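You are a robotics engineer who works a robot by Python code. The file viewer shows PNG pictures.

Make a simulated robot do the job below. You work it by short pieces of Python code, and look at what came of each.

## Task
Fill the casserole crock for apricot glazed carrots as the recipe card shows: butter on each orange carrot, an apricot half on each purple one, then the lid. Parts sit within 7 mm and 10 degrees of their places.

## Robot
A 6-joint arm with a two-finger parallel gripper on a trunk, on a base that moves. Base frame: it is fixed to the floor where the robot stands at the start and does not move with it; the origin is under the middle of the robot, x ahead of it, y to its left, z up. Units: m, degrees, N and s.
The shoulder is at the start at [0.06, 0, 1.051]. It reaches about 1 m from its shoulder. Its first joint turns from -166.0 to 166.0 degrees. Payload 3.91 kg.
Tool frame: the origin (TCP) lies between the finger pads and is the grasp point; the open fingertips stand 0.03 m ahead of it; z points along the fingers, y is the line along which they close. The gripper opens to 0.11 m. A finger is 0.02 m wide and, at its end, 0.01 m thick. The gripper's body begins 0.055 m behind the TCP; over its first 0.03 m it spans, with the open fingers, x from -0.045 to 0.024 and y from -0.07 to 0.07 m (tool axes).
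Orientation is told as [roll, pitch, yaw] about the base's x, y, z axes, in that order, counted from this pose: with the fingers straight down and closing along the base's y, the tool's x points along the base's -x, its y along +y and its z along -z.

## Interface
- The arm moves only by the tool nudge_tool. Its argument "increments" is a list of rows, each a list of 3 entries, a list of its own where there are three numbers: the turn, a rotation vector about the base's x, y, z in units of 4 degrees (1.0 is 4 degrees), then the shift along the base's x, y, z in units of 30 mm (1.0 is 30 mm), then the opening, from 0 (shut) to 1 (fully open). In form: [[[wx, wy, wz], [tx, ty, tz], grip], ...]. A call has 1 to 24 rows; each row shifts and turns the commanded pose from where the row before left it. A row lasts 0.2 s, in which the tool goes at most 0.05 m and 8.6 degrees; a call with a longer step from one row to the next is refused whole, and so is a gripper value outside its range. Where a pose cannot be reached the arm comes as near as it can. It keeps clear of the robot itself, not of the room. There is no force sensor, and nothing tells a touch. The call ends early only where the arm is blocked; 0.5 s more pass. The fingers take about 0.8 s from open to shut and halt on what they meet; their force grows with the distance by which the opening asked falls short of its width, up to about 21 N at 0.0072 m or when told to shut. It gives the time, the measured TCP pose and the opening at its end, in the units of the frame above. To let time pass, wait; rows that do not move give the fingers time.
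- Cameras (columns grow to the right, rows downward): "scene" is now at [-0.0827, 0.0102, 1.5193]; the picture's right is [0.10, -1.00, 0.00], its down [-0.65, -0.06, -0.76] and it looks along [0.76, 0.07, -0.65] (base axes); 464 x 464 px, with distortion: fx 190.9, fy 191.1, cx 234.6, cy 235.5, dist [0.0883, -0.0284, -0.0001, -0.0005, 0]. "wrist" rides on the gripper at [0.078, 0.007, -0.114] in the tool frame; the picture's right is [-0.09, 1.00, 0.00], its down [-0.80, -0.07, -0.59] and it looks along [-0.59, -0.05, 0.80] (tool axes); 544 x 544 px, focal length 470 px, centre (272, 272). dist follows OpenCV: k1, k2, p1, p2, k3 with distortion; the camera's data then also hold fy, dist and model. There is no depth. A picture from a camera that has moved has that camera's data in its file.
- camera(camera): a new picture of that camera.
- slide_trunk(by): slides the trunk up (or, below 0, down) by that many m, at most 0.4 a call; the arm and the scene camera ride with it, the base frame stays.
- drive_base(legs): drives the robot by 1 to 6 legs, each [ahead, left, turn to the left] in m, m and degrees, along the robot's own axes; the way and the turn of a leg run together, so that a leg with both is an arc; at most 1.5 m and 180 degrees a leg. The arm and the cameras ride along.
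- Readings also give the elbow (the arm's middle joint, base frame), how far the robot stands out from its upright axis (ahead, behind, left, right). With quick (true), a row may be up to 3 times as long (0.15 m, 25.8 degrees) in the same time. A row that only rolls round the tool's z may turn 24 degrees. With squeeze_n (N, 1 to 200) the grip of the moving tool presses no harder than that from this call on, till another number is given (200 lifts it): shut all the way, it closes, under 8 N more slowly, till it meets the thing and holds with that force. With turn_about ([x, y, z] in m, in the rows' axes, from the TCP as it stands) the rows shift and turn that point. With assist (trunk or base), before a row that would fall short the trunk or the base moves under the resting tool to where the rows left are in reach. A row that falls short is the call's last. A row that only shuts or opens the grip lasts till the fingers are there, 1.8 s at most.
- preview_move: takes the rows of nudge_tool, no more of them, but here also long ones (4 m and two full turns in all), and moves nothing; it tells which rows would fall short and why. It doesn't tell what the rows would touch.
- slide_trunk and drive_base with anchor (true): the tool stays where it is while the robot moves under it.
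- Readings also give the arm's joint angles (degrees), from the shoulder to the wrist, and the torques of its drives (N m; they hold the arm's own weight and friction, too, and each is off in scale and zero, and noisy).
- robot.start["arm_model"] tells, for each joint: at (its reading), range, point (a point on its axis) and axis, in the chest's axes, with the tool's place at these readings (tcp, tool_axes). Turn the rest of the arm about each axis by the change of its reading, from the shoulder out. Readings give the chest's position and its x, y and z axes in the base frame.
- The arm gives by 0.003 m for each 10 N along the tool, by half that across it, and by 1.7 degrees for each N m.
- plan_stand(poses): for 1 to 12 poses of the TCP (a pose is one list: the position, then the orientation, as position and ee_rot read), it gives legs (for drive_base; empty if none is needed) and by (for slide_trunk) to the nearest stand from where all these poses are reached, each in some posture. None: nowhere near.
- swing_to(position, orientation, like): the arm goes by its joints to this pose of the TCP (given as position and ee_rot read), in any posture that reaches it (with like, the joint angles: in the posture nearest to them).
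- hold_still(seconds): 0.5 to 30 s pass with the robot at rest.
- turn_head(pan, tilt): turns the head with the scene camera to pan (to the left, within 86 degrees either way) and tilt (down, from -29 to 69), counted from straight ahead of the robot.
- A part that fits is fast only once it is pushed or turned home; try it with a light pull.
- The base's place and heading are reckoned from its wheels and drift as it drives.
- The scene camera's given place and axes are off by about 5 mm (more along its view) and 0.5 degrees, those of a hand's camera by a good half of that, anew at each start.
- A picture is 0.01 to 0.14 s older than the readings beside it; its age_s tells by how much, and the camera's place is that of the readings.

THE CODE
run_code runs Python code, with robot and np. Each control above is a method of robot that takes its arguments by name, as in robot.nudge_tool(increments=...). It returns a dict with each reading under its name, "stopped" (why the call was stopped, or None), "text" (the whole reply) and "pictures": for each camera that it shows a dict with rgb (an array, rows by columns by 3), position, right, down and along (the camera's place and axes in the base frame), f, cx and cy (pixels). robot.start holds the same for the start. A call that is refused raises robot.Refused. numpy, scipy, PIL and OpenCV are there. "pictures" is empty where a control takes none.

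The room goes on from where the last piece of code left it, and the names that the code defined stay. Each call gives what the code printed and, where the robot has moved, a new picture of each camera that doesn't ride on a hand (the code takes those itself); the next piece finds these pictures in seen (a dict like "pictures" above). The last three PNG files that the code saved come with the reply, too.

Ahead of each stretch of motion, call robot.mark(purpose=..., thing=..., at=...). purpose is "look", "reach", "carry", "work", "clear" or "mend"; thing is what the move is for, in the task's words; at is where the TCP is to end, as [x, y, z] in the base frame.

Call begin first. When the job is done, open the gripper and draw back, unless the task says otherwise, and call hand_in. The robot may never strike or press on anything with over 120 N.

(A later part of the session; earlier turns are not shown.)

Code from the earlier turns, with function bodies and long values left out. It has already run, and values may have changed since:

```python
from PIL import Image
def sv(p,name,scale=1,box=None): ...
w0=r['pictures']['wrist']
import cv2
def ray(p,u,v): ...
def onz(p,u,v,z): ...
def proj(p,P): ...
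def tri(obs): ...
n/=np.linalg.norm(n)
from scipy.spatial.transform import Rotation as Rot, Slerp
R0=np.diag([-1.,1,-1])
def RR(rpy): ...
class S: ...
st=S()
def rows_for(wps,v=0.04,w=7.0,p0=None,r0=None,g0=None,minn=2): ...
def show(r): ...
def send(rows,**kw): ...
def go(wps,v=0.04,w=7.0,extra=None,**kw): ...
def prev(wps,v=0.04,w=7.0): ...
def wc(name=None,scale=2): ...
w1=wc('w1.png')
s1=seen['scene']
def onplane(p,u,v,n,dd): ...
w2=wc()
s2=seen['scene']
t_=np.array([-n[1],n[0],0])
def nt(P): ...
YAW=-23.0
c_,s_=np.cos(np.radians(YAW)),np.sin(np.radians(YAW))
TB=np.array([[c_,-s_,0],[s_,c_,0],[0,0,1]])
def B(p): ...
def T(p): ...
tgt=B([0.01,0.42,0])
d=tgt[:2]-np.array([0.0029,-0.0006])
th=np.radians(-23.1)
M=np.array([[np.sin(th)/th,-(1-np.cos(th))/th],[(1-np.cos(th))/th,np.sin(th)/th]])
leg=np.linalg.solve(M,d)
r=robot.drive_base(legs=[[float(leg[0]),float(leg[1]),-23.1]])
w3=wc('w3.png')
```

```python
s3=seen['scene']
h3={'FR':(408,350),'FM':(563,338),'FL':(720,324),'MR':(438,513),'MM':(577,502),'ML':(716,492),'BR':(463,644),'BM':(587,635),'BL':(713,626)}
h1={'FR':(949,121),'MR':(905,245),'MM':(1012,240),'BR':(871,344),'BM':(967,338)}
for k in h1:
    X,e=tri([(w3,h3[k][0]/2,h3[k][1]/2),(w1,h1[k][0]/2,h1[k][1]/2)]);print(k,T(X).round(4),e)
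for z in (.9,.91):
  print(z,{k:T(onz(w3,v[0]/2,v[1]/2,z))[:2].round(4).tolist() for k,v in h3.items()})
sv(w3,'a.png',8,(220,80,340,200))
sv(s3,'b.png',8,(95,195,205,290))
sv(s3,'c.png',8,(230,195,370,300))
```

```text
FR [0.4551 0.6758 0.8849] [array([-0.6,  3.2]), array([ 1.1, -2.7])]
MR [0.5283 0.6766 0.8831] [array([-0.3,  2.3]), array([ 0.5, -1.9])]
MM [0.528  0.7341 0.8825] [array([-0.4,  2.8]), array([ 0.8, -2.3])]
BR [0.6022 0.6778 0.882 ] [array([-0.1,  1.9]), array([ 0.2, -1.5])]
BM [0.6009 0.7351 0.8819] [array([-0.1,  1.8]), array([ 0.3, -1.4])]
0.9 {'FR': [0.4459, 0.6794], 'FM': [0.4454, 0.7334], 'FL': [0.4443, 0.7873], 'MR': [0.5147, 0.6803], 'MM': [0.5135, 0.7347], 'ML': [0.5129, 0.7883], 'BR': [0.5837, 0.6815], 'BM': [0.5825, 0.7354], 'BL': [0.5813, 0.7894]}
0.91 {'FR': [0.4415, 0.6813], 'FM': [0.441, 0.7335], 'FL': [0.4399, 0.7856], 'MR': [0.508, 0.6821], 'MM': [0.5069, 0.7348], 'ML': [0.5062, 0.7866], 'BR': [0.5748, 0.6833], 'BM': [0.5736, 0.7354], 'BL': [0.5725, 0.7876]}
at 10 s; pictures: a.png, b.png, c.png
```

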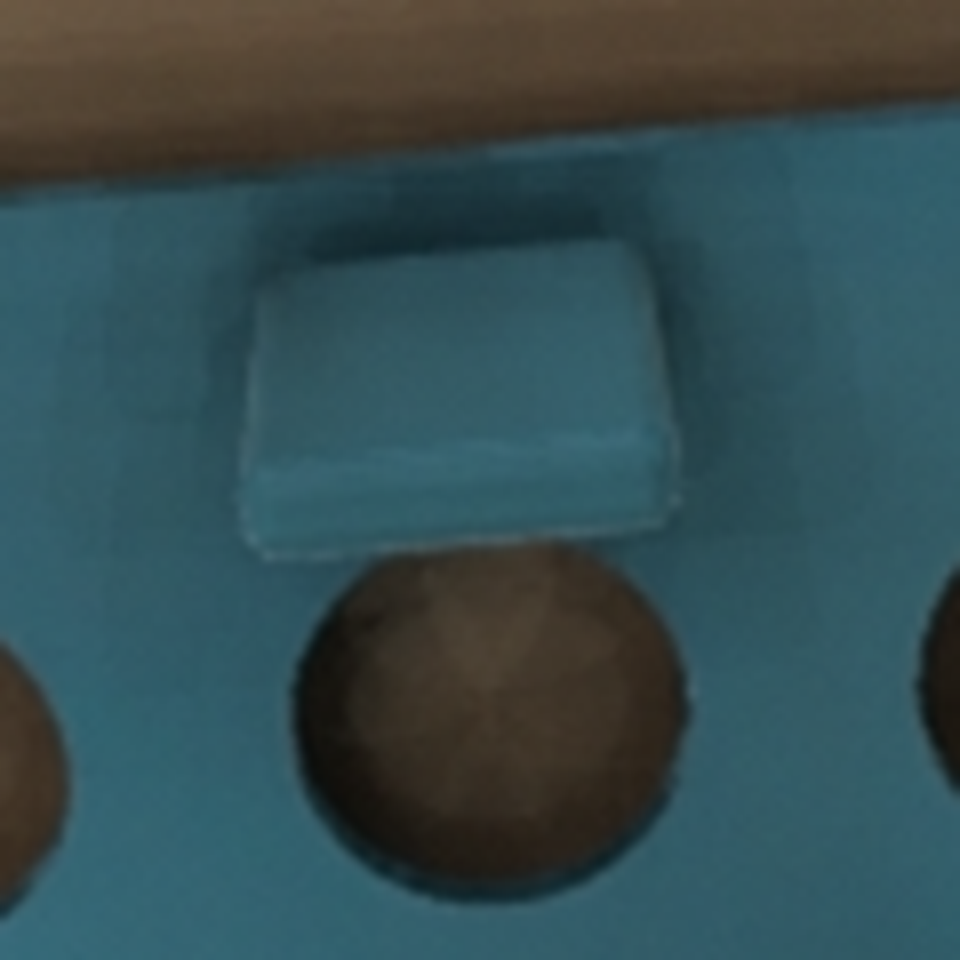

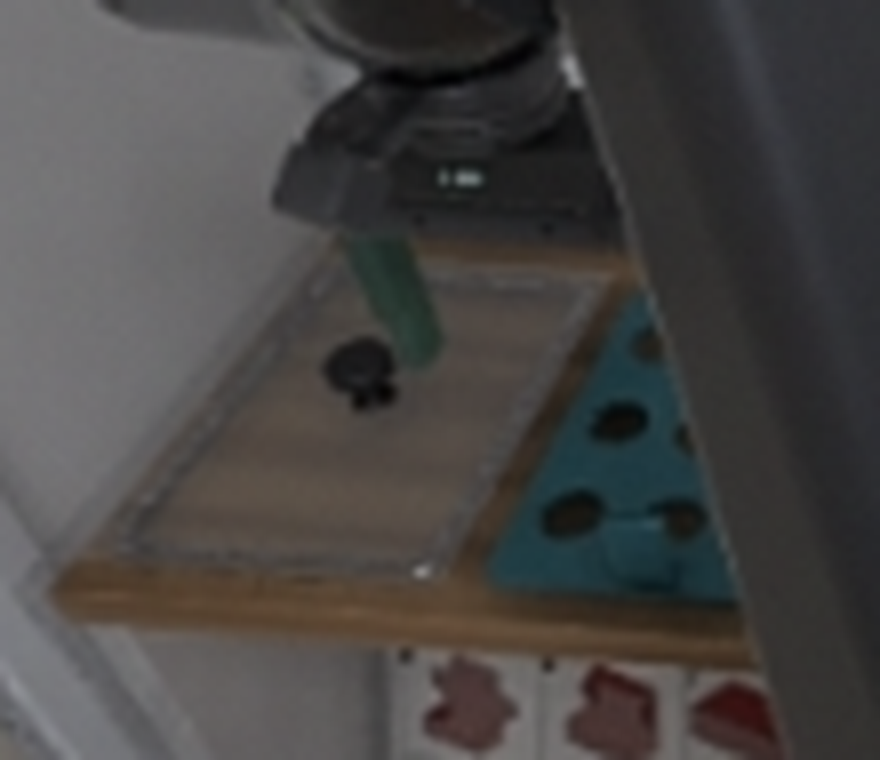

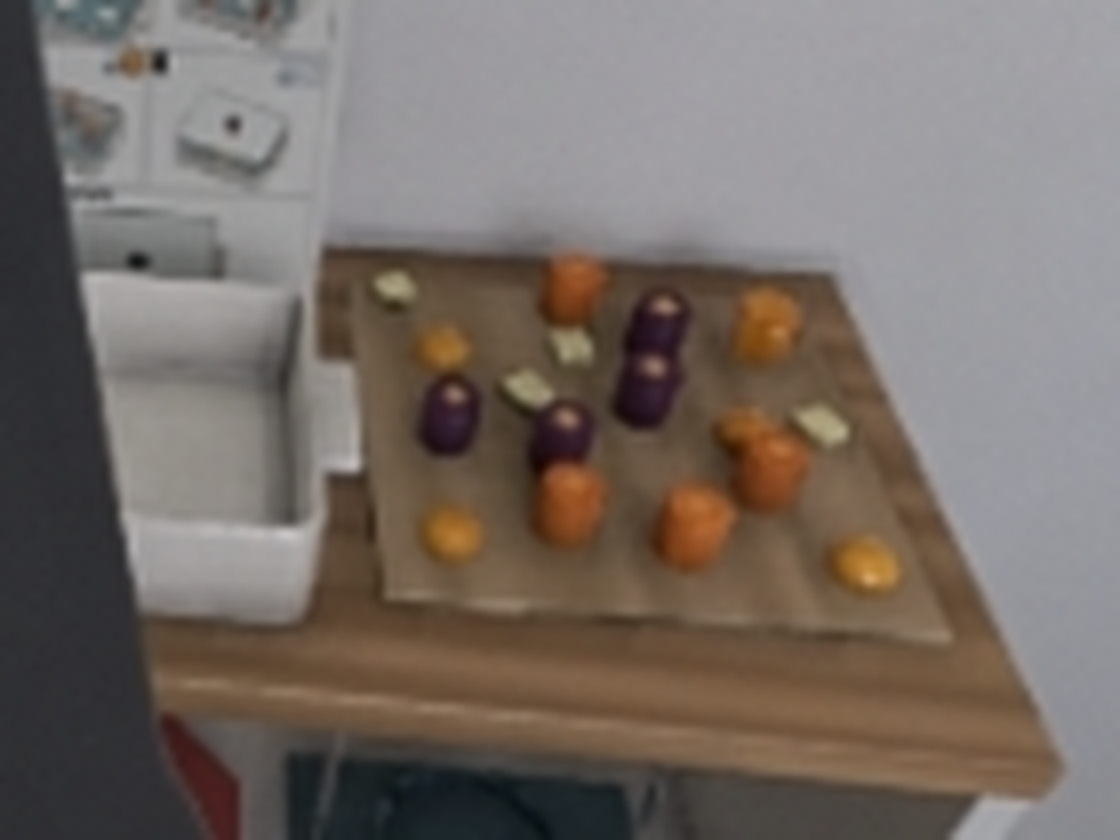

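```python
from PIL import ImageDraw
def toolR(p): return RR(p['rpy']).as_matrix()@R0
for p in (w1,w2,w3):
    Rt=toolR(p);print(Rt.T@(p['position']-p['tcp']),(Rt.T@np.array([p['right'],p['down'],p['along']]).T).T.round(4).tolist())
def overlay(p,pts,name,scale=2,box=None,lines=None,rad=2,col=(255,0,0)):
    box=box or (0,0,p['rgb'].shape[1],p['rgb'].shape[0])
    im=Image.fromarray(p['rgb']).crop(box);im=im.resize((im.width*scale,im.height*scale),Image.BICUBIC);d=ImageDraw.Draw(im)
    f=lambda uv:((uv[0]+PO-box[0])*scale,(uv[1]+PO-box[1])*scale)
    if pts is not None and len(pts):
        for uv in proj(p,np.array(pts)):
            x,y=f(uv);d.ellipse((x-rad,y-rad,x+rad,y+rad),fill=col)
    for L in lines or []:
        d.line([f(uv) for uv in proj(p,np.array(L))],fill=col,width=1)
    if name: im.save(name)
    return im
PO=0.0
def fing(p,wd):
    Rt=toolR(p);L=[]
    for s in(-1,1):
        y=s*wd/2
        L.append([p['tcp']+Rt@np.array(q) for q in [(0.01,y,-0.03),(0.01,y,0.03),(-0.01,y,0.03),(-0.01,y,-0.03)]])
        L.append([p['tcp']+Rt@np.array(q) for q in [(0.01,y,0.03),(0.01,y+s*.01,0.03),(0.01,y+s*.01,0.0)]])
    return L
a=overlay(w3,None,None,6,(0,170,150,390),fing(w3,.11));b=overlay(w3,None,None,6,(394,150,544,370),fing(w3,.11))
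im=Image.new('RGB',(1800,1320));im.paste(a,(0,0));im.paste(b,(900,0));im.save('a.png')
```

```text
[ 0.07902954  0.00754007 -0.11323449] [[-0.0884, 0.996, 0.0014], [-0.8014, -0.0703, -0.5941], [-0.5915, -0.0537, 0.8045]]
[ 0.07810475  0.00586783 -0.11401845] [[-0.0891, 0.996, -0.001], [-0.8017, -0.0722, -0.5934], [-0.5911, -0.052, 0.805]]
[ 0.07910914  0.00751045 -0.11363783] [[-0.0851, 0.9963, -0.003], [-0.8023, -0.0704, -0.5929], [-0.5909, -0.0481, 0.8052]]
at 10 s; pictures: a.png
```

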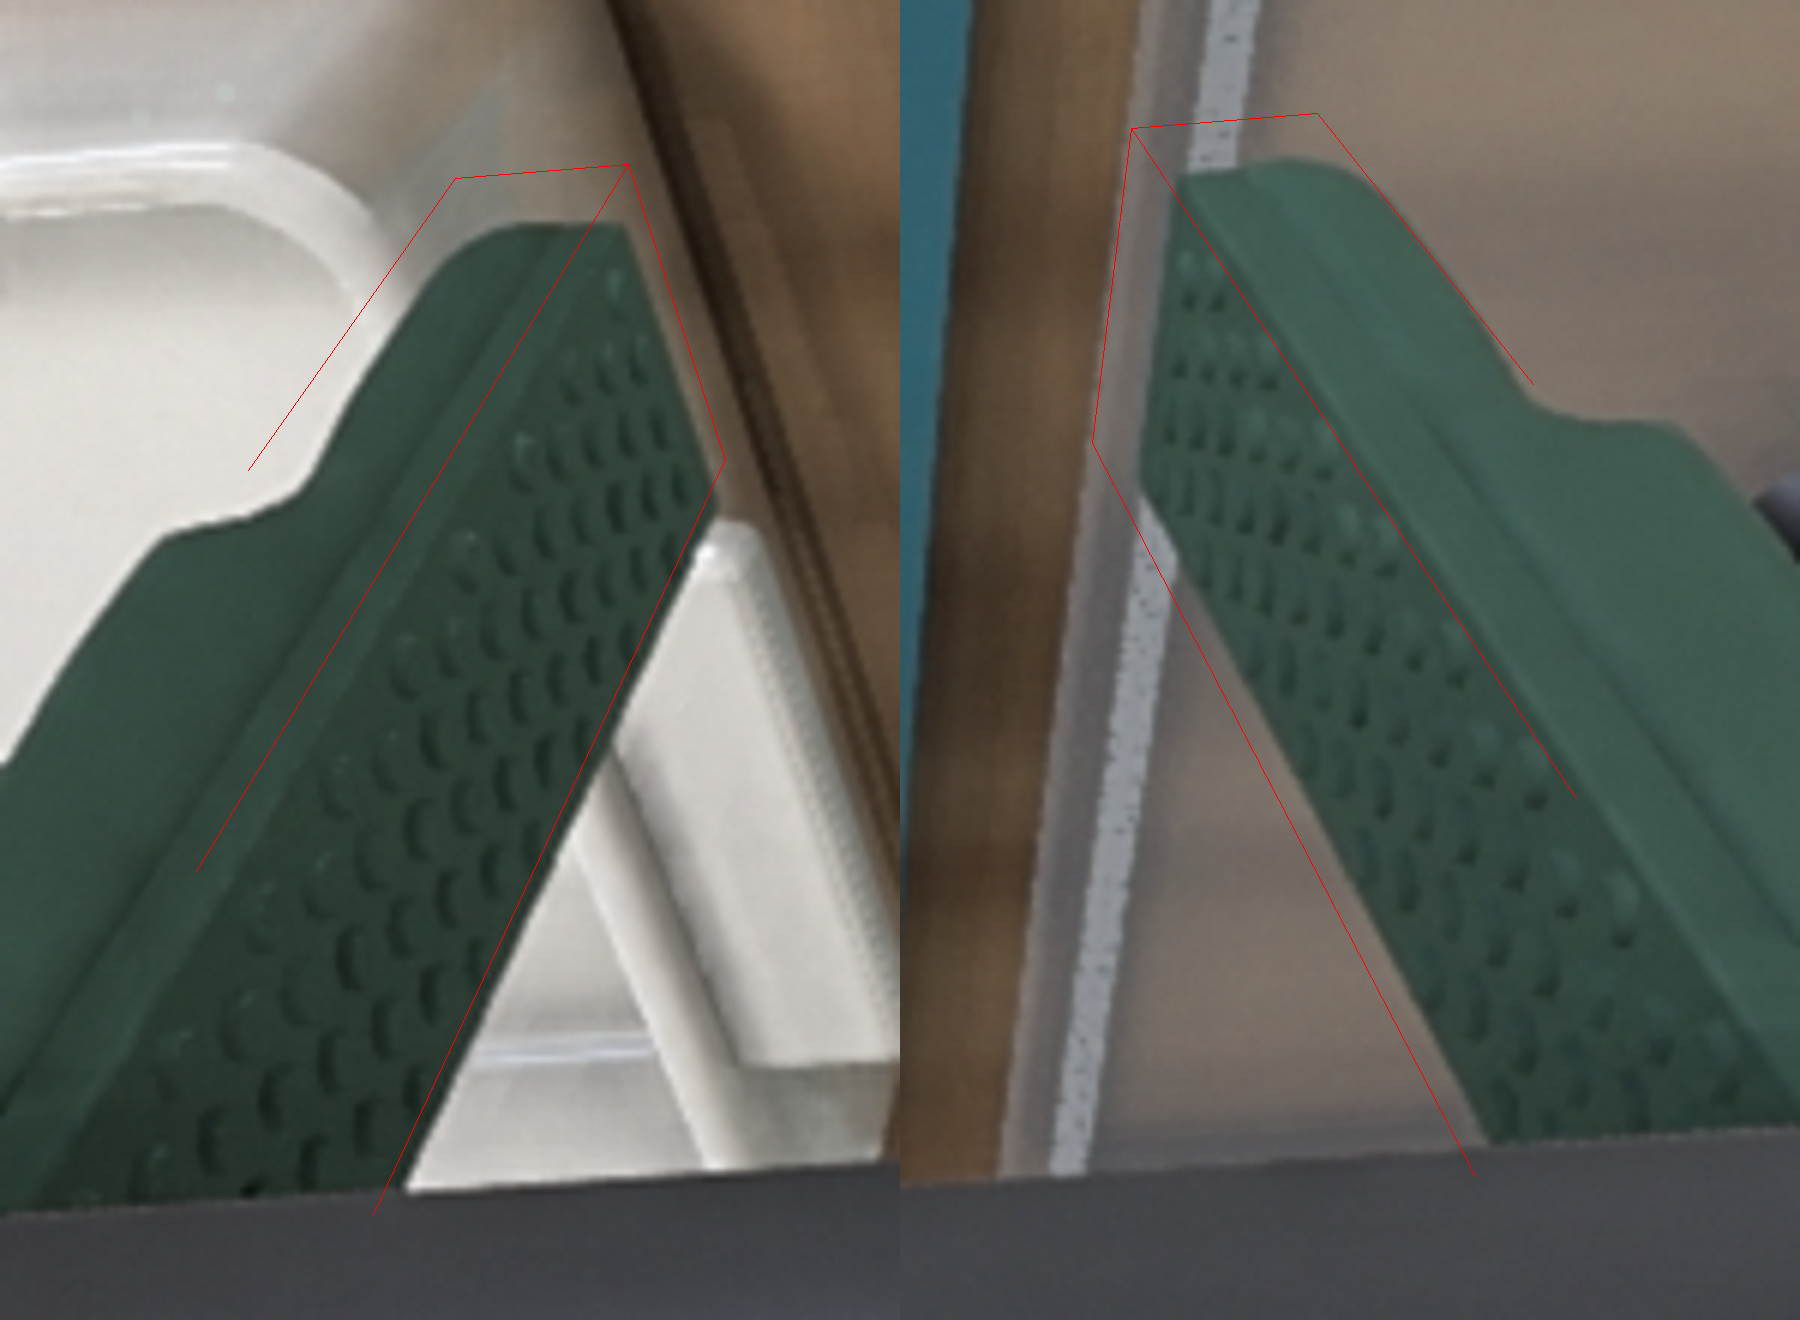

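```python
from scipy.optimize import least_squares
allp=[w0,w1,w2,w3]; w0['tcp']=np.array(robot.start['position']);w0['rpy']=np.array(robot.start['ee_rot'])
Cn=np.mean([toolR(p).T@(p['position']-p['tcp']) for p in allp],0)
An=Rot.from_matrix([toolR(p).T@np.array([p['right'],p['down'],p['along']]).T for p in allp]).mean()
print(Cn,An.as_matrix().T.round(4))
FP=np.array([(0.01,-.055,.03),(-.01,-.055,.03),(.01,.055,.03),(-.01,.055,.03)]);FU=np.array([(104.2,207.7),(119.8,254.5),(440.7,179.5),(434,231.7)])
def pc(P,C,A):
    c=(np.atleast_2d(P)-C)@A.as_matrix();return c[:,:2]/c[:,2:]*469.5+272
def fres(C,A):
    r=list((pc(FP,C,A)-FU).ravel())
    for y,uv in[(-.055,(67.7,368.7)),(.055,(492.8,340.5))]:
        a,b=pc([(-.01,y,.03),(-.01,y,-.02)],C,A);d=(b-a)/np.linalg.norm(b-a);r.append(d[0]*(uv[1]-a[1])-d[1]*(uv[0]-a[0]))
    return np.array(r)
s=least_squares(lambda x:fres(Cn+x/1000,An),np.zeros(3));print(s.x,s.fun.round(1))
s=least_squares(lambda x:np.r_[fres(Cn+x[:3]/1000,An*Rot.from_rotvec(np.radians(x[3:]))),x[3:]/0.3*0.5],np.zeros(6));print(s.x,s.fun.round(1))
def goT(wps,**kw):
    return go([(None if w[0] is None else B(w[0]),None if w[1] is None else (w[1] if isinstance(w[1],Rot) else ([0,0,YAW+w[1]] if np.isscalar(w[1]) else [w[1][0],w[1][1],YAW+w[1][2]])),)+tuple(w[2:]) for w in wps],**kw)
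def mark(pu,th,at): robot.mark(purpose=pu,thing=th,at=[round(float(x),4) for x in B(at)])
mark('reach','insert rack for the crock',[0.515,0.733,0.92])
goT([([0.47,0.732,1.05],0.5,0.95),([0.512,0.733,0.99],0.5,0.9)])
w4=wc('w4.png')
```

```text
[ 0.07876086  0.00708041 -0.11340096] [[-8.790e-02  9.961e-01 -7.000e-04]
 [-8.016e-01 -7.110e-02 -5.937e-01]
 [-5.914e-01 -5.160e-02  8.047e-01]]
[ 0.52662744 -0.17061675  5.63202836] [-0.8 -1.9  0.5  1.1  0.7 -0.8  0.1  0.6  0.7 -1.2]
[-0.22084098 -0.34081324  4.94479244  0.37460242  0.03743231  0.04567235] [-0.6 -1.6  0.6  1.5  0.3 -0.8 -0.2  0.6  0.5 -0.5  0.6  0.1  0.1]
t 11.3 pos [0.7581, 0.4745, 0.9906] rot [0.3, 0.1, -22.1] w 0.0991 stop None | cmd [0.7577 0.4747 0.99  ] [  0.    0.  -22.5] J [-40.9, 40.8, 0.0, 77.1, 0.3, 61.8, 40.6]
at 11 s; pictures: scene, w4.png
```

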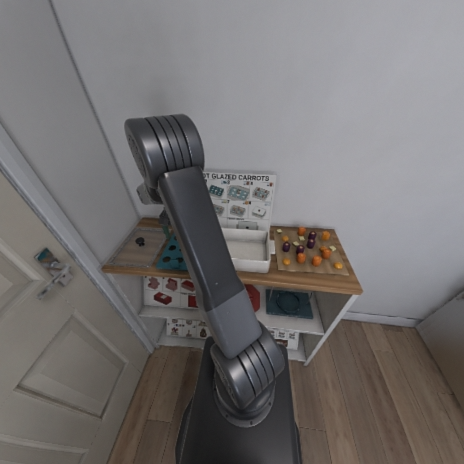

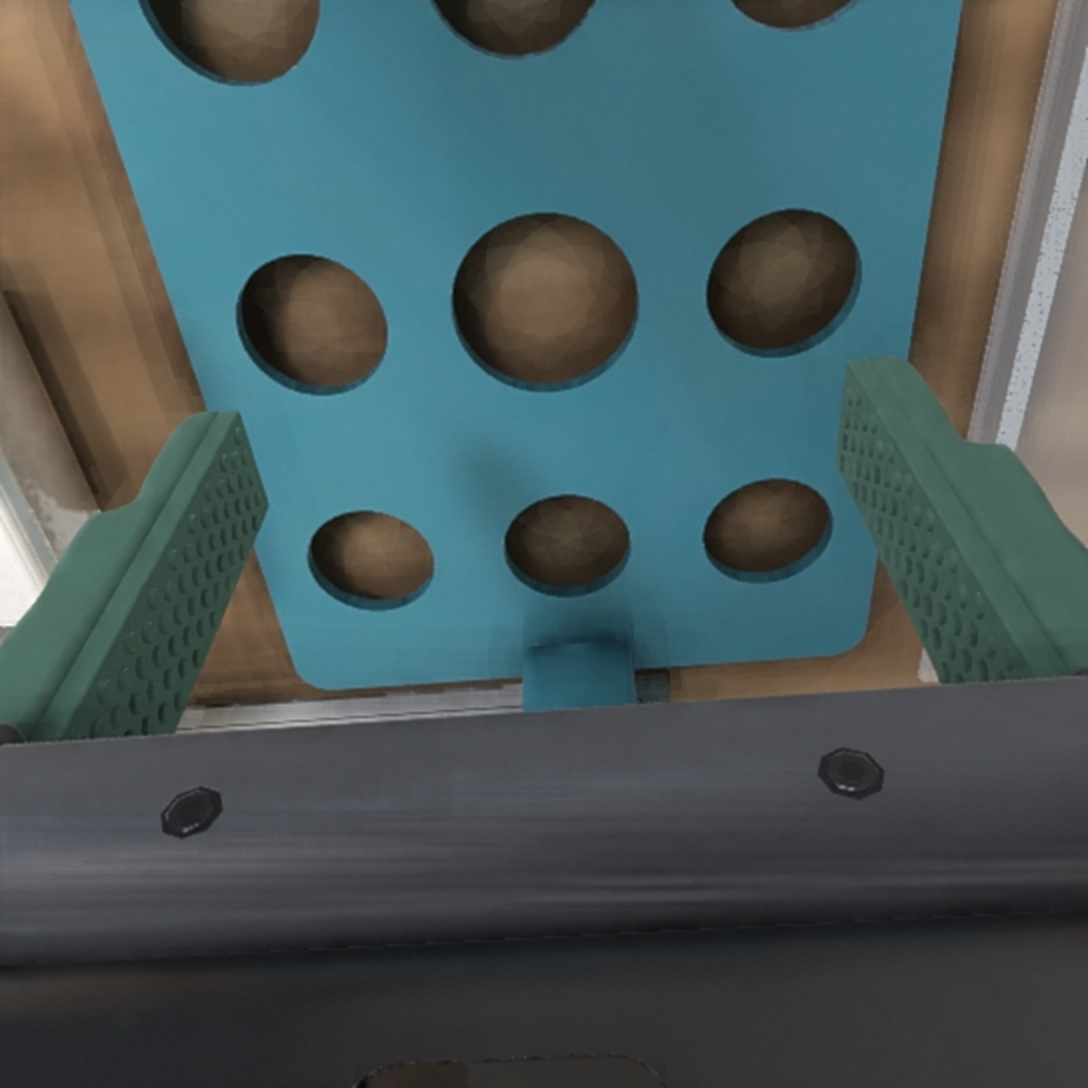

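```python
from scipy.ndimage import map_coordinates, gaussian_filter
cal=np.array([0.1,-0.25,5.2,0.2,0.0,0.0])  # mm in tool axes, deg in camera axes
def camT(p,c=None,dp=None):
    """corrected camera (position, axes) in table axes"""
    c=cal if c is None else c
    A=Rot.from_matrix(np.array([p['right'],p['down'],p['along']]).T)
    Rt=(A*An.inv()).as_matrix()
    C=np.array(p['position'])+Rt@c[:3]/1000
    A=(A*Rot.from_rotvec(np.radians(c[3:]))).as_matrix()
    C=TB.T@C;A=TB.T@A
    if dp is not None:
        C=C+dp[:3]/1000;A=Rot.from_rotvec(np.radians(dp[3:])).as_matrix()@A
    return C,A
def pj(p,P,c=None,dp=None):
    C,A=camT(p,c,dp);q=(np.atleast_2d(P)-C)@A;return q[:,:2]/q[:,2:]*p['f']+272
def bp(p,u,v,z):
    C,A=camT(p);d=A@np.array([(u-272)/p['f'],(v-272)/p['f'],1]);return C+d*(z-C[2])/d[2]
def triT(obs):
    M=np.zeros((3,3));b=np.zeros(3)
    for p,u,v in obs:
        C,A=camT(p);d=A@np.array([(u-272)/p['f'],(v-272)/p['f'],1]);d/=np.linalg.norm(d);N=np.eye(3)-np.outer(d,d);M+=N;b+=N@C
    X=np.linalg.solve(M,b);return X.round(4),[(pj(p,X)[0]-[u,v]).round(1).tolist() for p,u,v in obs]
def ov(p,lines,name=None,scale=2,box=None,col=(255,0,0),pts=None):
    box=box or (0,0,544,544)
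    im=Image.fromarray(p['rgb']).crop(box);im=im.resize((im.width*scale,im.height*scale),Image.BICUBIC);d=ImageDraw.Draw(im)
    f=lambda uv:((uv[0]-box[0])*scale,(uv[1]-box[1])*scale)
    for L in lines: d.line([f(uv) for uv in pj(p,np.array(L))],fill=col,width=1)
    if pts is not None:
        for uv in pts:
            x,y=f(uv);d.ellipse((x-1,y-1,x+1,y+1),fill=(255,255,0))
    if name: im.save(name)
    return im
def circ(c,r,N=48):
    a=np.linspace(0,2*np.pi,N+1);return np.c_[c[0]+r*np.cos(a),c[1]+r*np.sin(a),np.full(N+1,c[2])]
def rz(a):
    a=np.radians(a);return np.array([[np.cos(a),-np.sin(a),0],[np.sin(a),np.cos(a),0],[0,0,1]])
def rrect(hx,hy,r,z=0,N=6,M=10):
    P=[]
    for k,(sx,sy) in enumerate([(1,1),(-1,1),(-1,-1),(1,-1)]):
        a=np.linspace(k*np.pi/2,(k+1)*np.pi/2,N);arc=np.c_[sx*(hx-r)+r*np.cos(a),sy*(hy-r)+r*np.sin(a)]
        if P: P+=list(np.linspace(P[-1],arc[0],M+2)[1:-1])
        P+=list(arc)
    P+=list(np.linspace(P[-1],P[0],M+2)[1:]);P=np.array(P)
    return np.c_[P,np.full(len(P),z)]
def snap(img,uv,rng=4,sign=0,minmag=2):
    """nearest strong edge along the normals of a projected curve"""
    tg=np.gradient(uv,axis=0);tg/=np.linalg.norm(tg,axis=1)[:,None]+1e-9;nn=np.c_[tg[:,1],-tg[:,0]]
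    s=np.arange(-rng-1,rng+1.01,0.25);X=uv[:,None,:]+s[None,:,None]*nn[:,None,:]
    if img.ndim==2: img=img[...,None]
    I=np.stack([map_coordinates(img[...,k].astype(float),[X[...,1]-.5,X[...,0]-.5],order=1,mode='nearest') for k in range(img.shape[2])],-1)
    from scipy.ndimage import gaussian_filter1d
    G=gaussian_filter1d(I,2.5,axis=1,order=1)*4
    G=np.linalg.norm(G,axis=2) if sign==0 else sign*G[...,0]
    G[:,:4]=0;G[:,-4:]=0
    j=G.argmax(1);mag=G.max(1)
    ok=(mag>minmag)&(j>4)&(j<len(s)-5)&(uv.min(1)>2)&(uv.max(1)<542)
    return X[np.arange(len(uv)),j],nn,ok
def gripmask(p,wd):
    m=np.zeros((544,544),np.uint8)
    cv2.fillPoly(m,[np.array([(0,368),(544,333),(544,544),(0,544)])],1)
    for s in(-1,1):
        pts=[(x,s*(wd/2+y),z) for x in(-.011,.011) for y,z in[(-.001,.031),(.011,.031),(.02,0.0),(.022,-.05),(-.001,-.05)]]
        uv=pc(np.array(pts),Cn+cal[:3]/1000,An*Rot.from_rotvec(np.radians(cal[3:])))
        cv2.fillPoly(m,[cv2.convexHull(uv.astype(np.int32))],1)
    return cv2.dilate(m,np.ones((5,5),np.uint8))>0
def free(m,uv):
    i=np.clip(uv.astype(int),0,543);return ~m[i[:,1],i[:,0]]
def fit(model,x0,views,scale,iters=(6,3,2),prior=None,verbose=True):
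    """model(x,p) -> list of (curve3d,img,sign,keepmask or None); views: list of pictures"""
    x=np.array(x0,float);scale=np.array(scale,float)
    for rng in iters:
        data=[]
        for p in views:
            m=gripmask(p,p.get('wd',.11));D=[]
            for cur,img,sg,keep in model(x,p):
                uv=pj(p,cur);e,nn,ok=snap(img,uv,rng,sg);ok&=free(m,uv)
                if keep is not None: ok&=keep
                D.append((e,nn,ok))
            data.append(D)
        def res(y):
            xx=x0+y*scale;r=[]
            for p,D in zip(views,data):
                for (cur,_,_,_),(e,nn,ok) in zip(model(xx,p),D):
                    r.append((((pj(p,cur)-e)*nn).sum(1))[ok])
            r.append(y*0.5)
            return np.concatenate(r)
        s=least_squares(res,(x-x0)/np.where(scale==0,1,scale),loss='soft_l1',f_scale=0.4);x=x0+s.x*scale
    if verbose: print('n',len(s.fun),'median err',np.median(abs(s.fun)).round(2))
    return x,[np.concatenate([e[ok] for e,nn,ok in D]) for D in data]
w4['wd']=0.099
def rackcurves(x):
    cx,cy,z,yaw,a,b,r,rc,hx,hy=x[:10];Rz=rz(yaw);c=np.array([cx,cy,z])
    L=[circ((i*a,j*b,0),rc if i==j==0 else r)@Rz.T+c for i in(-1,0,1) for j in(-1,0,1)]
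    return L+[rrect(hx,hy,.008)@Rz.T+c]
def rackmodel(x,p):
    img=p['rgb'][...,2].astype(float)
    return [(c,img,0,None) for c in rackcurves(x)]
for k,uv in {'MR':(312,324),'MM':(545,301),'ML':(784,282),'BR':(371,560),'BM':(567,545),'BL':(767,530)}.items():
    print(k,triT([(w3,h3[k][0]/2,h3[k][1]/2),(w4,uv[0]/2,uv[1]/2)]))
```

```text
MR (array([0.5181, 0.6775, 0.8888]), [[-1.9, 1.2], [3.3, -2.1]])
MM (array([0.5193, 0.7326, 0.8839]), [[-2.4, 0.3], [4.0, -0.6]])
ML (array([0.5221, 0.7897, 0.8775]), [[-1.5, -0.5], [2.5, 0.7]])
BR (array([0.5819, 0.6804, 0.8964]), [[-1.3, 1.5], [2.2, -2.4]])
BM (array([0.5958, 0.7334, 0.8779]), [[-2.0, 0.4], [3.1, -0.6]])
BL (array([0.6072, 0.7939, 0.8624]), [[-0.8, -0.5], [1.3, 0.8]])
at 11 s; pictures: none, as the robot has not moved
```

```python
def fit(model,x0,views,scale,iters=(8,4,2),dps=(0.6,0.15),verbose=True,wt=0.5):
    x0=np.array(x0,float);x=x0.copy();scale=np.array(scale,float);nx=len(x0);y=np.zeros(nx+6*len(views));ds=np.repeat(dps,3)
    for rng in iters:
        data=[]
        for i,p in enumerate(views):
            m=gripmask(p,p.get('wd',.11));D=[]
            for cur,img,sg,keep in model(x,p):
                uv=pj(p,cur,dp=y[nx+6*i:nx+6*i+6]*ds);e,nn,ok=snap(img,uv,rng,sg);ok&=free(m,uv)
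                if keep is not None: ok&=keep
                D.append((e,nn,ok))
            data.append(D)
        def res(y):
            xx=x0+y[:nx]*scale;r=[]
            for i,(p,D) in enumerate(zip(views,data)):
                C,A=camT(p,dp=y[nx+6*i:nx+6*i+6]*ds)
                for (cur,_,_,_),(e,nn,ok) in zip(model(xx,p),D):
                    q=(cur-C)@A;uv=q[:,:2]/q[:,2:]*p['f']+272
                    r.append((((uv-e)*nn).sum(1))[ok])
            r=np.concatenate(r);r=np.sign(r)*np.sqrt(2*.16*(np.sqrt(1+r*r/.16)-1))
            return np.r_[r,y*wt]
        s=least_squares(res,y);y=s.x;x=x0+y[:nx]*scale
    if verbose:
        sd=np.sqrt(np.diag(np.linalg.inv(s.jac.T@s.jac)))[:nx]*wt*scale
        print('n',len(s.fun),'med',np.median(abs(s.fun)).round(2),'x',x.round(4).tolist(),'\n  sd',sd.round(4).tolist(),'\n  dp',(y[nx:].reshape(-1,6)*ds).round(2).tolist())
    return x,[np.concatenate([e[ok] for e,nn,ok in D]) for D in data]
def chan(p,k):
    if k not in p:
        I=p['rgb'].astype(float)
        p[k]={'blue':I[...,2],'rgbf':I,'gray':I.mean(2),'red':I[...,0]}[k]
    return p[k]
def rackmodel(x,p): return [(c,chan(p,'blue'),0,None) for c in rackcurves(x)]
x0=[.5155,.7335,.89,-1,.07,.055,.0165,.02,.115,.083]
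xr,E=fit(rackmodel,x0,[w3,w4],[.02,.02,.02,5,.01,.01,.01,.01,.01,.01],iters=(8,6,3,2))
ov(w3,rackcurves(xr),'a.png',pts=E[0]);ov(w4,rackcurves(xr),'b.png',pts=E[1]);
```

```text
n 871 med 0.15 x [0.5193, 0.7321, 0.8895, 0.8581, 0.0701, 0.055, 0.0175, 0.0218, 0.1179, 0.0861] 
  sd [0.0009, 0.0005, 0.0015, 0.1049, 0.0004, 0.0003, 0.0001, 0.0001, 0.0006, 0.0005] 
  dp [[0.22, -1.18, -0.08, -0.08, -0.25, -0.12], [-0.22, 1.18, 0.08, 0.08, -0.15, -0.03]]
at 11 s; pictures: a.png, b.png
```

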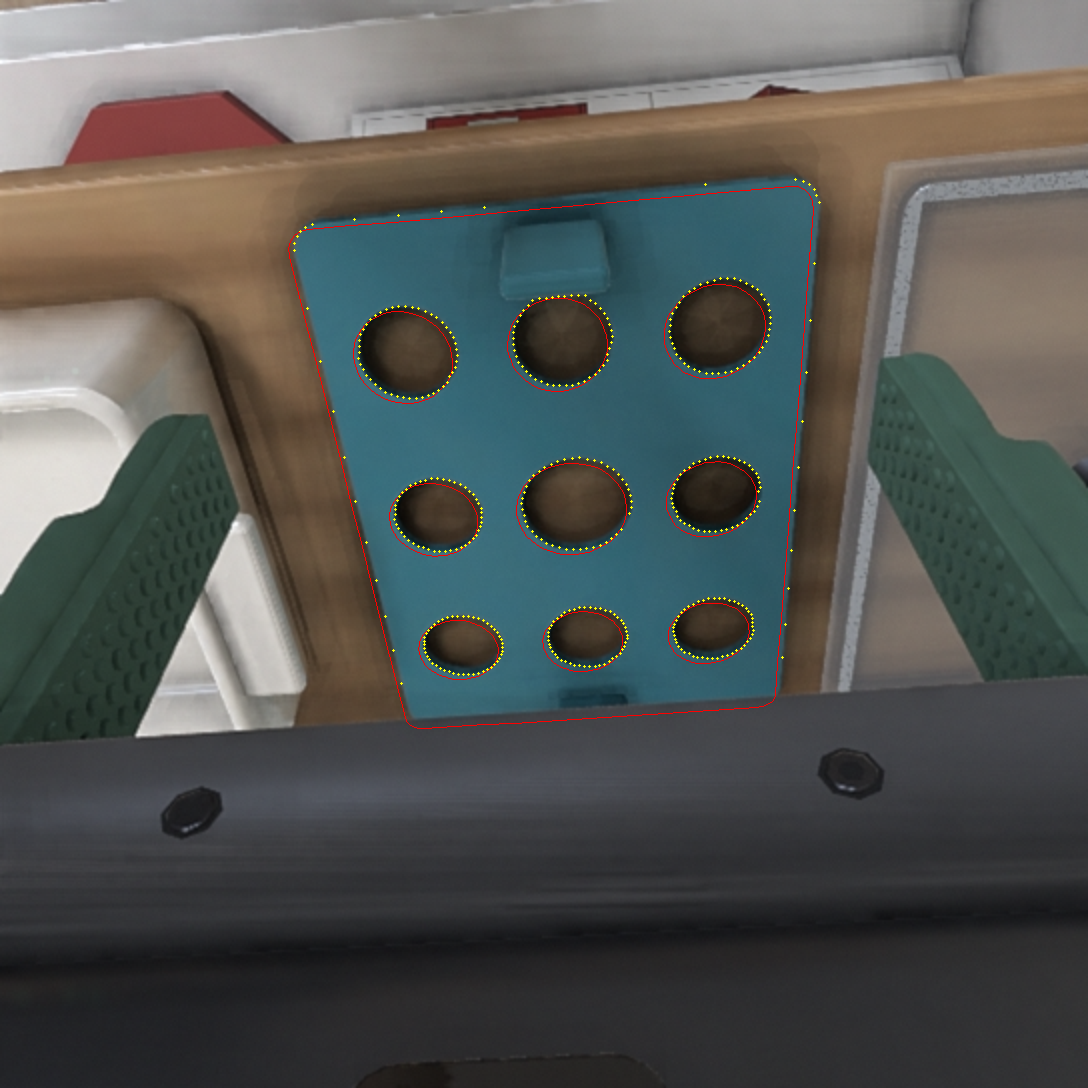

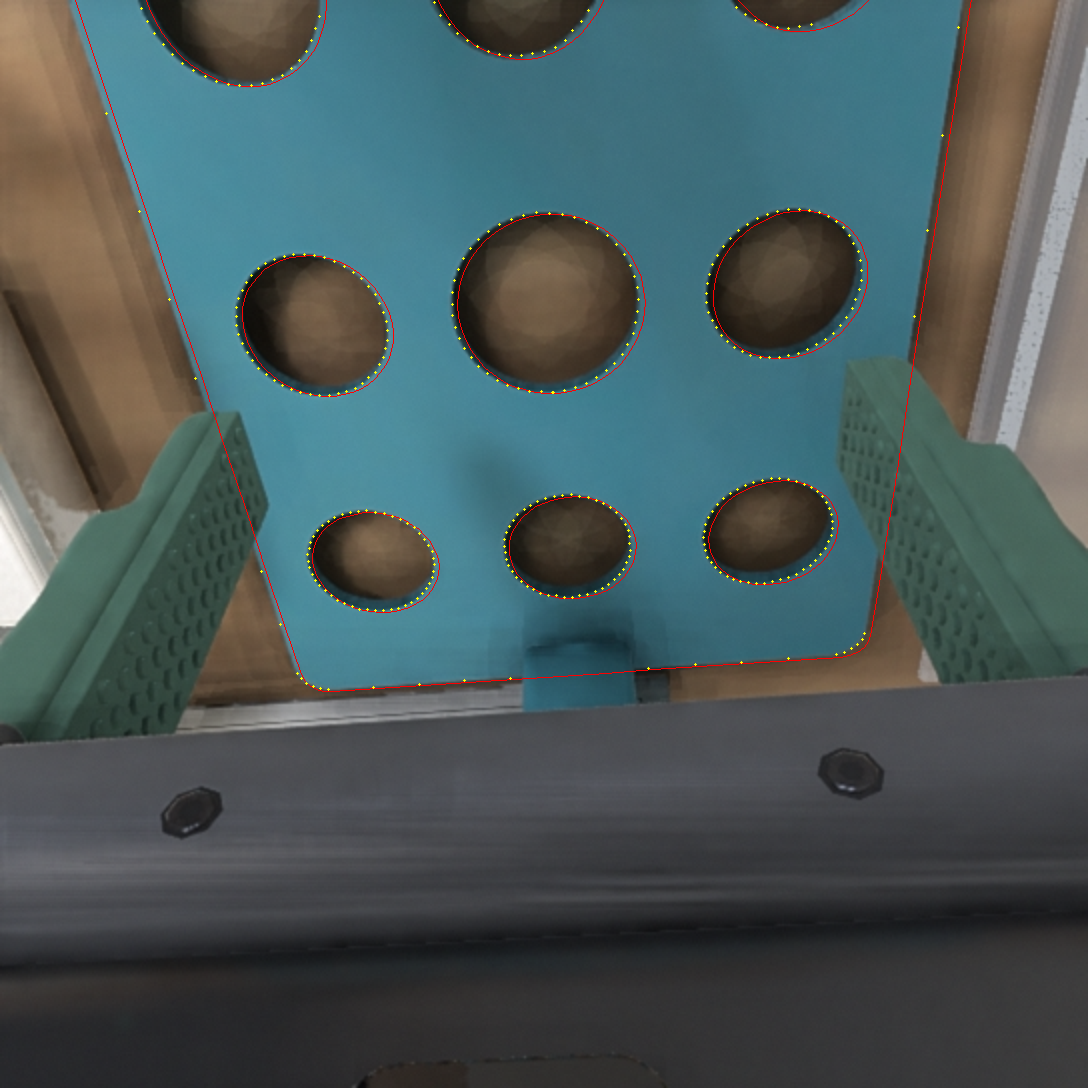

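```python
for p in (w3,w4): Rt=toolR(p);print(Rt.T@(p['position']-p['tcp']))
# register the early picture on the insert (known size)
def rackfix(x): return rackcurves(np.r_[x[:4],.07,.055,.0175,.0218,.118,.086])
def m1(x,p):
    L=rackfix(x);out=[]
    for c in L:
        uv=pj(p,c);keep=uv[:,0]>425
        out.append((c,chan(p,'blue'),0,keep))
    return out
c0=bp(w1,1012/2,240/2,.893);print(c0)
x1,E=fit(m1,[c0[0],c0[1],.893,0.5],[w1],[.02,.02,.02,5],iters=(6,4,3,2))
ov(w1,rackfix(x1),'a.png',4,(380,0,544,220),pts=E[0])
def ortho(p,z,nr,tr,res=0.0005,dp=None):
    N,Tt=np.meshgrid(np.arange(nr[1],nr[0],-res),np.arange(tr[1],tr[0],-res),indexing='ij')
    uv=pj(p,np.c_[N.ravel(),Tt.ravel(),np.full(N.size,z)],dp=dp).reshape(N.shape+(2,)).astype(np.float32)-.5
    return cv2.remap(p['rgb'],uv[...,0],uv[...,1],cv2.INTER_CUBIC)
for z in np.arange(.865,.9,.002):
    a=ortho(w0,z,(.385,.41),(.38,.62)).astype(float).mean(2);b=ortho(w1,z,(.385,.41),(.38,.62)).astype(float).mean(2)
    f=lambda I:gaussian_filter(I,(1,6))-gaussian_filter(I,(8,6))
    print(round(z,3),np.corrcoef(f(a).ravel(),f(b).ravel())[0,1].round(2),end='; ')
Image.fromarray(np.vstack([ortho(w0,.885,(.35,.45),(.25,.75),.0004),ortho(w1,.885,(.35,.45),(.25,.75),.0004),ortho(w3,.885,(.35,.45),(.25,.75),.0004)])).save('b.png')
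```

```text
[ 0.07910914  0.00751045 -0.11363783]
[ 0.07833996  0.00458155 -0.11224099]
[0.51763681 0.72403957 0.893     ]
n 278 med 0.1 x [0.5224, 0.7264, 0.8905, 0.3367] 
  sd [0.001, 0.0012, 0.0012, 0.1572] 
  dp [[-0.0, -0.0, 0.0, 0.03, -0.1, 0.0]]
0.865 -0.26; 0.867 -0.23; 0.869 -0.19; 0.871 -0.13; 0.873 -0.07; 0.875 -0.0; 0.877 0.07; 0.879 0.06; 0.881 0.02; 0.883 -0.03; 0.885 -0.09; 0.887 -0.17; 0.889 -0.21; 0.891 -0.19; 0.893 -0.16; 0.895 -0.11; 0.897 -0.11; 0.899 -0.12;
at 11 s; pictures: a.png, b.png
```

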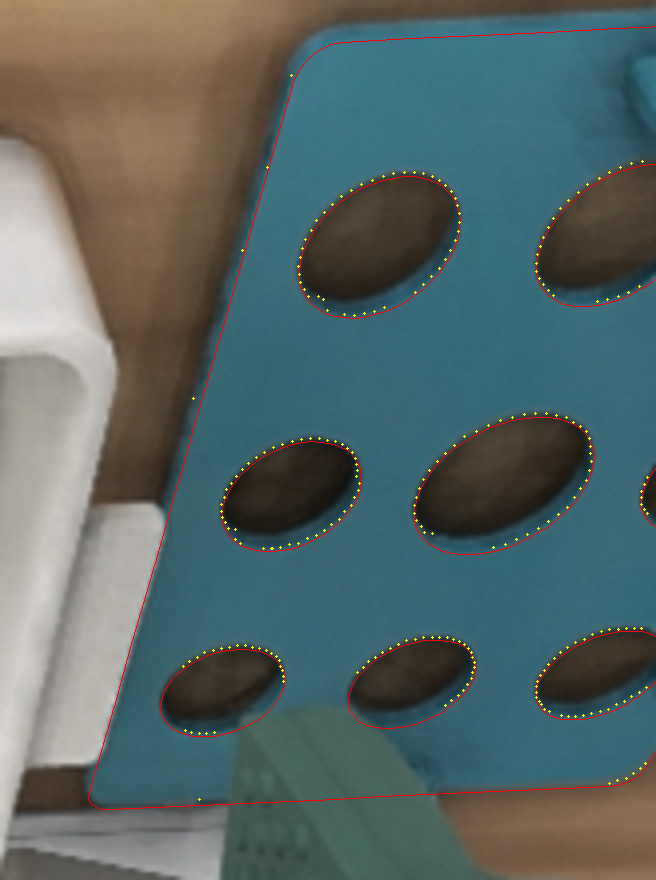

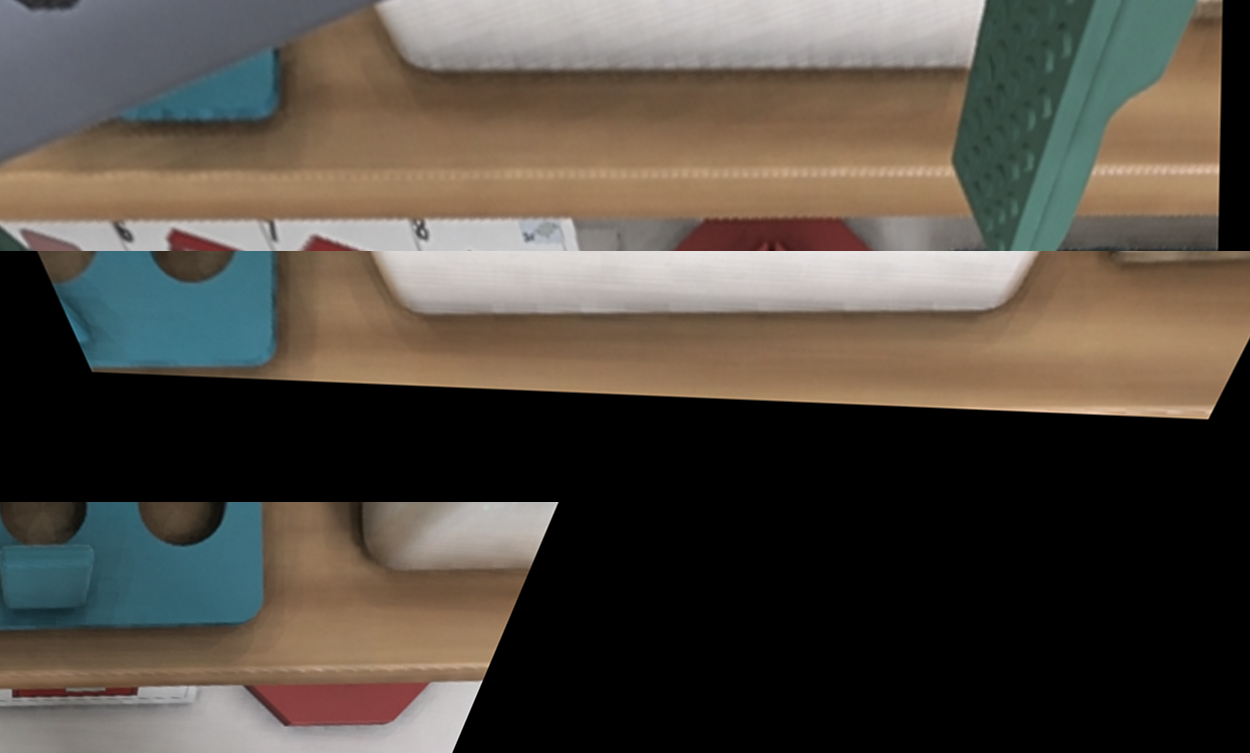

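```python
LOG=[]
def show(r):
    p=T(r['position']);e=np.array(r['ee_rot'])-[0,0,YAW];ce=st.R.as_euler('xyz',degrees=True)-[0,0,YAW]
    LOG.append((T(st.p),ce,p,e,r['joint angles'],r['joint torques']))
    print('t',r['time'],'cmd',T(st.p).round(4),ce.round(1),'d(mm)',((p-T(st.p))*1000).round(1),(e-ce).round(1),'w',r['gripper_width'],'stop',r['stopped'],'\n   J',r['joint angles'],'tq',r['joint torques'])
def wc(name=None,scale=2):
    r=robot.camera(camera='wrist');p=r['pictures']['wrist']
    p['tcp']=np.array(st.last['position']);p['rpy']=np.array(st.last['ee_rot']);p['wd']=st.last['gripper_width'];p['cmd']=(st.p.copy(),st.R);allp.append(p)
    Rt=st.R.as_matrix()@R0;A=Rot.from_matrix(np.array([p['right'],p['down'],p['along']]).T)
    print('   cam-cmd',(TB.T@(p['position']-st.p-Rt@Cn)*1000).round(1),(TB.T@np.degrees((A*(Rot.from_matrix(Rt)*An).inv()).as_rotvec())).round(2))
    if name: Image.fromarray(p['rgb']).resize((544*scale,544*scale),Image.LANCZOS).save(name)
    return p
print(st.last['joint torques'])
goT([([0.5185,0.7328,0.955],0.7,0.88),([0.519,0.7328,0.9235],0.7,0.88,0.02)])
w5=wc('w5.png')
x5,E=fit(lambda x,p:[(c,chan(p,'blue'),0,None) for c in rackfix(x)],[.519,.7328,.8895,.8],[w5],[.02,.02,.02,5],iters=(8,4,3,2))
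```

```text
[-0.54, -26.37, 0.78, -11.73, -1.09, 0.05, -0.06]
t 12.7 cmd [0.519  0.7328 0.9235] [0.  0.  0.7] d(mm) [-0.4 -0.3  0.2] [0.1 0.1 0.2] w 0.0972 stop None 
   J [-40.5, 47.1, 0.0, 78.7, 0.2, 54.2, 40.2] tq [-0.69, -28.49, 0.55, -10.52, -0.91, 0.14, -0.13]
   cam-cmd [ 0.  -0.8 -1.5] [0.01 0.12 0.14]
n 221 med 0.23 x [0.5193, 0.7325, 0.8886, 0.942] 
  sd [0.0006, 0.0007, 0.0006, 0.1527] 
  dp [[-0.0, 0.0, 0.0, 0.02, -0.24, -0.0]]
at 13 s; pictures: scene, w5.png
```

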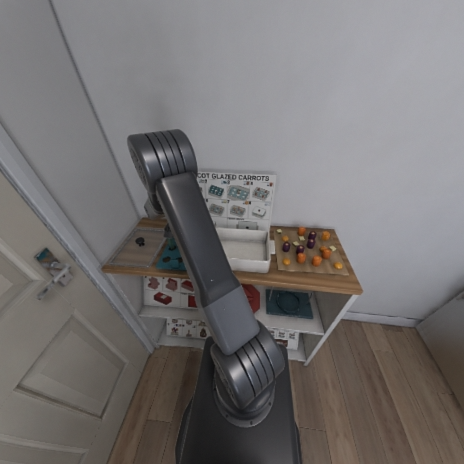

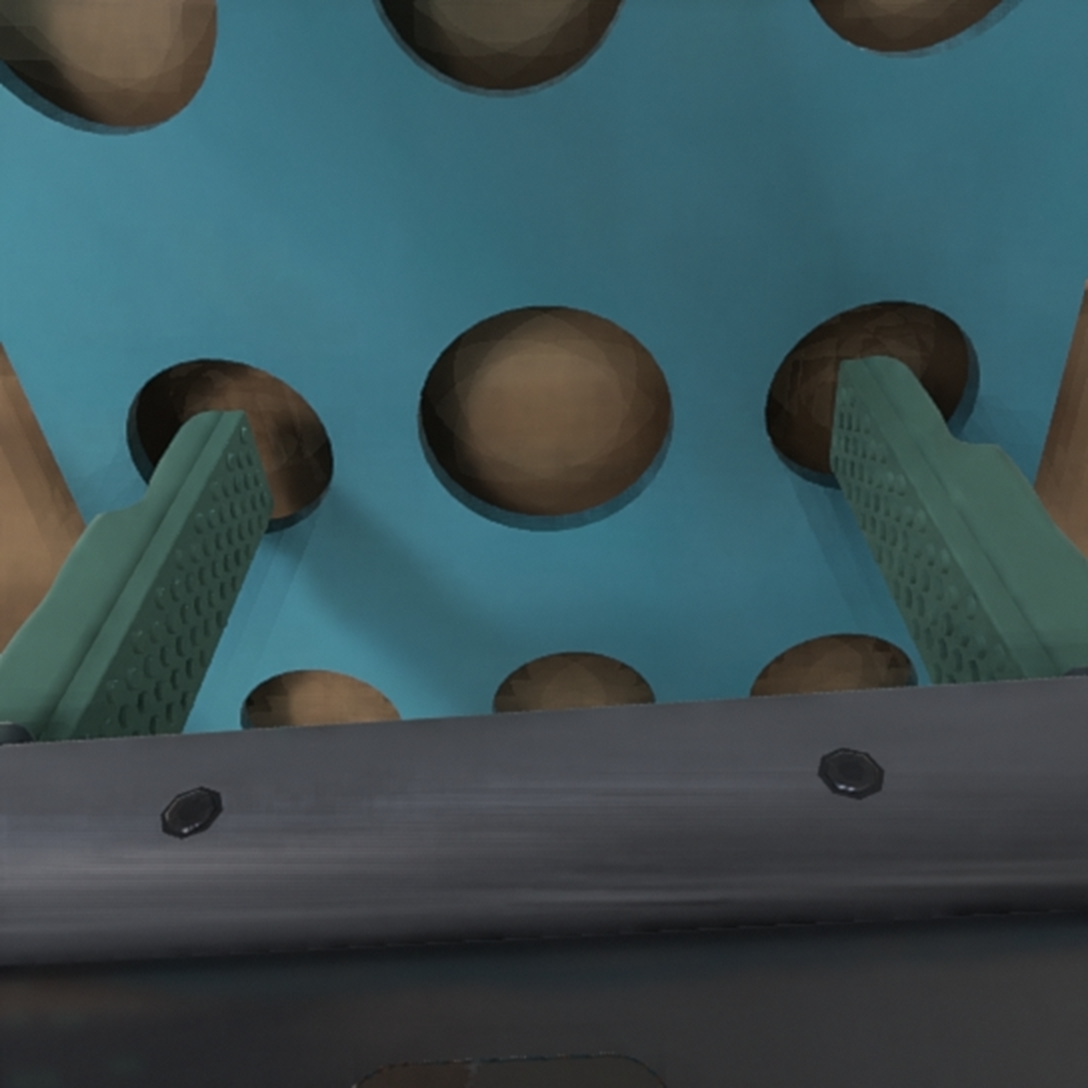

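```python
goT([([0.5192,0.7329,0.9145],0.7,0.88,0.006)])
w6=wc('w6.png')
x6,E=fit(lambda x,p:[(c,chan(p,'blue'),0,None) for c in rackfix(x)],[.519,.7328,.8895,.8],[w6],[.02,.02,.02,5],iters=(8,4,3,2))
```

```text
t 13.6 cmd [0.5192 0.7329 0.9145] [0.  0.  0.7] d(mm) [ 1.  -1.4  0.7] [0.1 0.1 0.2] w 0.0972 stop None 
   J [-40.4, 47.9, 0.0, 78.9, 0.2, 53.2, 40.1] tq [0.05, -27.72, 0.67, -10.64, -0.92, 0.0, -0.19]
   cam-cmd [-0.2 -0.5  0.7] [0.06 0.05 0.2 ]
n 199 med 0.23 x [0.5186, 0.7331, 0.8902, 1.0252] 
  sd [0.0006, 0.0007, 0.0006, 0.1531] 
  dp [[0.0, -0.0, -0.0, -0.07, -0.1, -0.0]]
at 14 s; pictures: scene, w6.png
```

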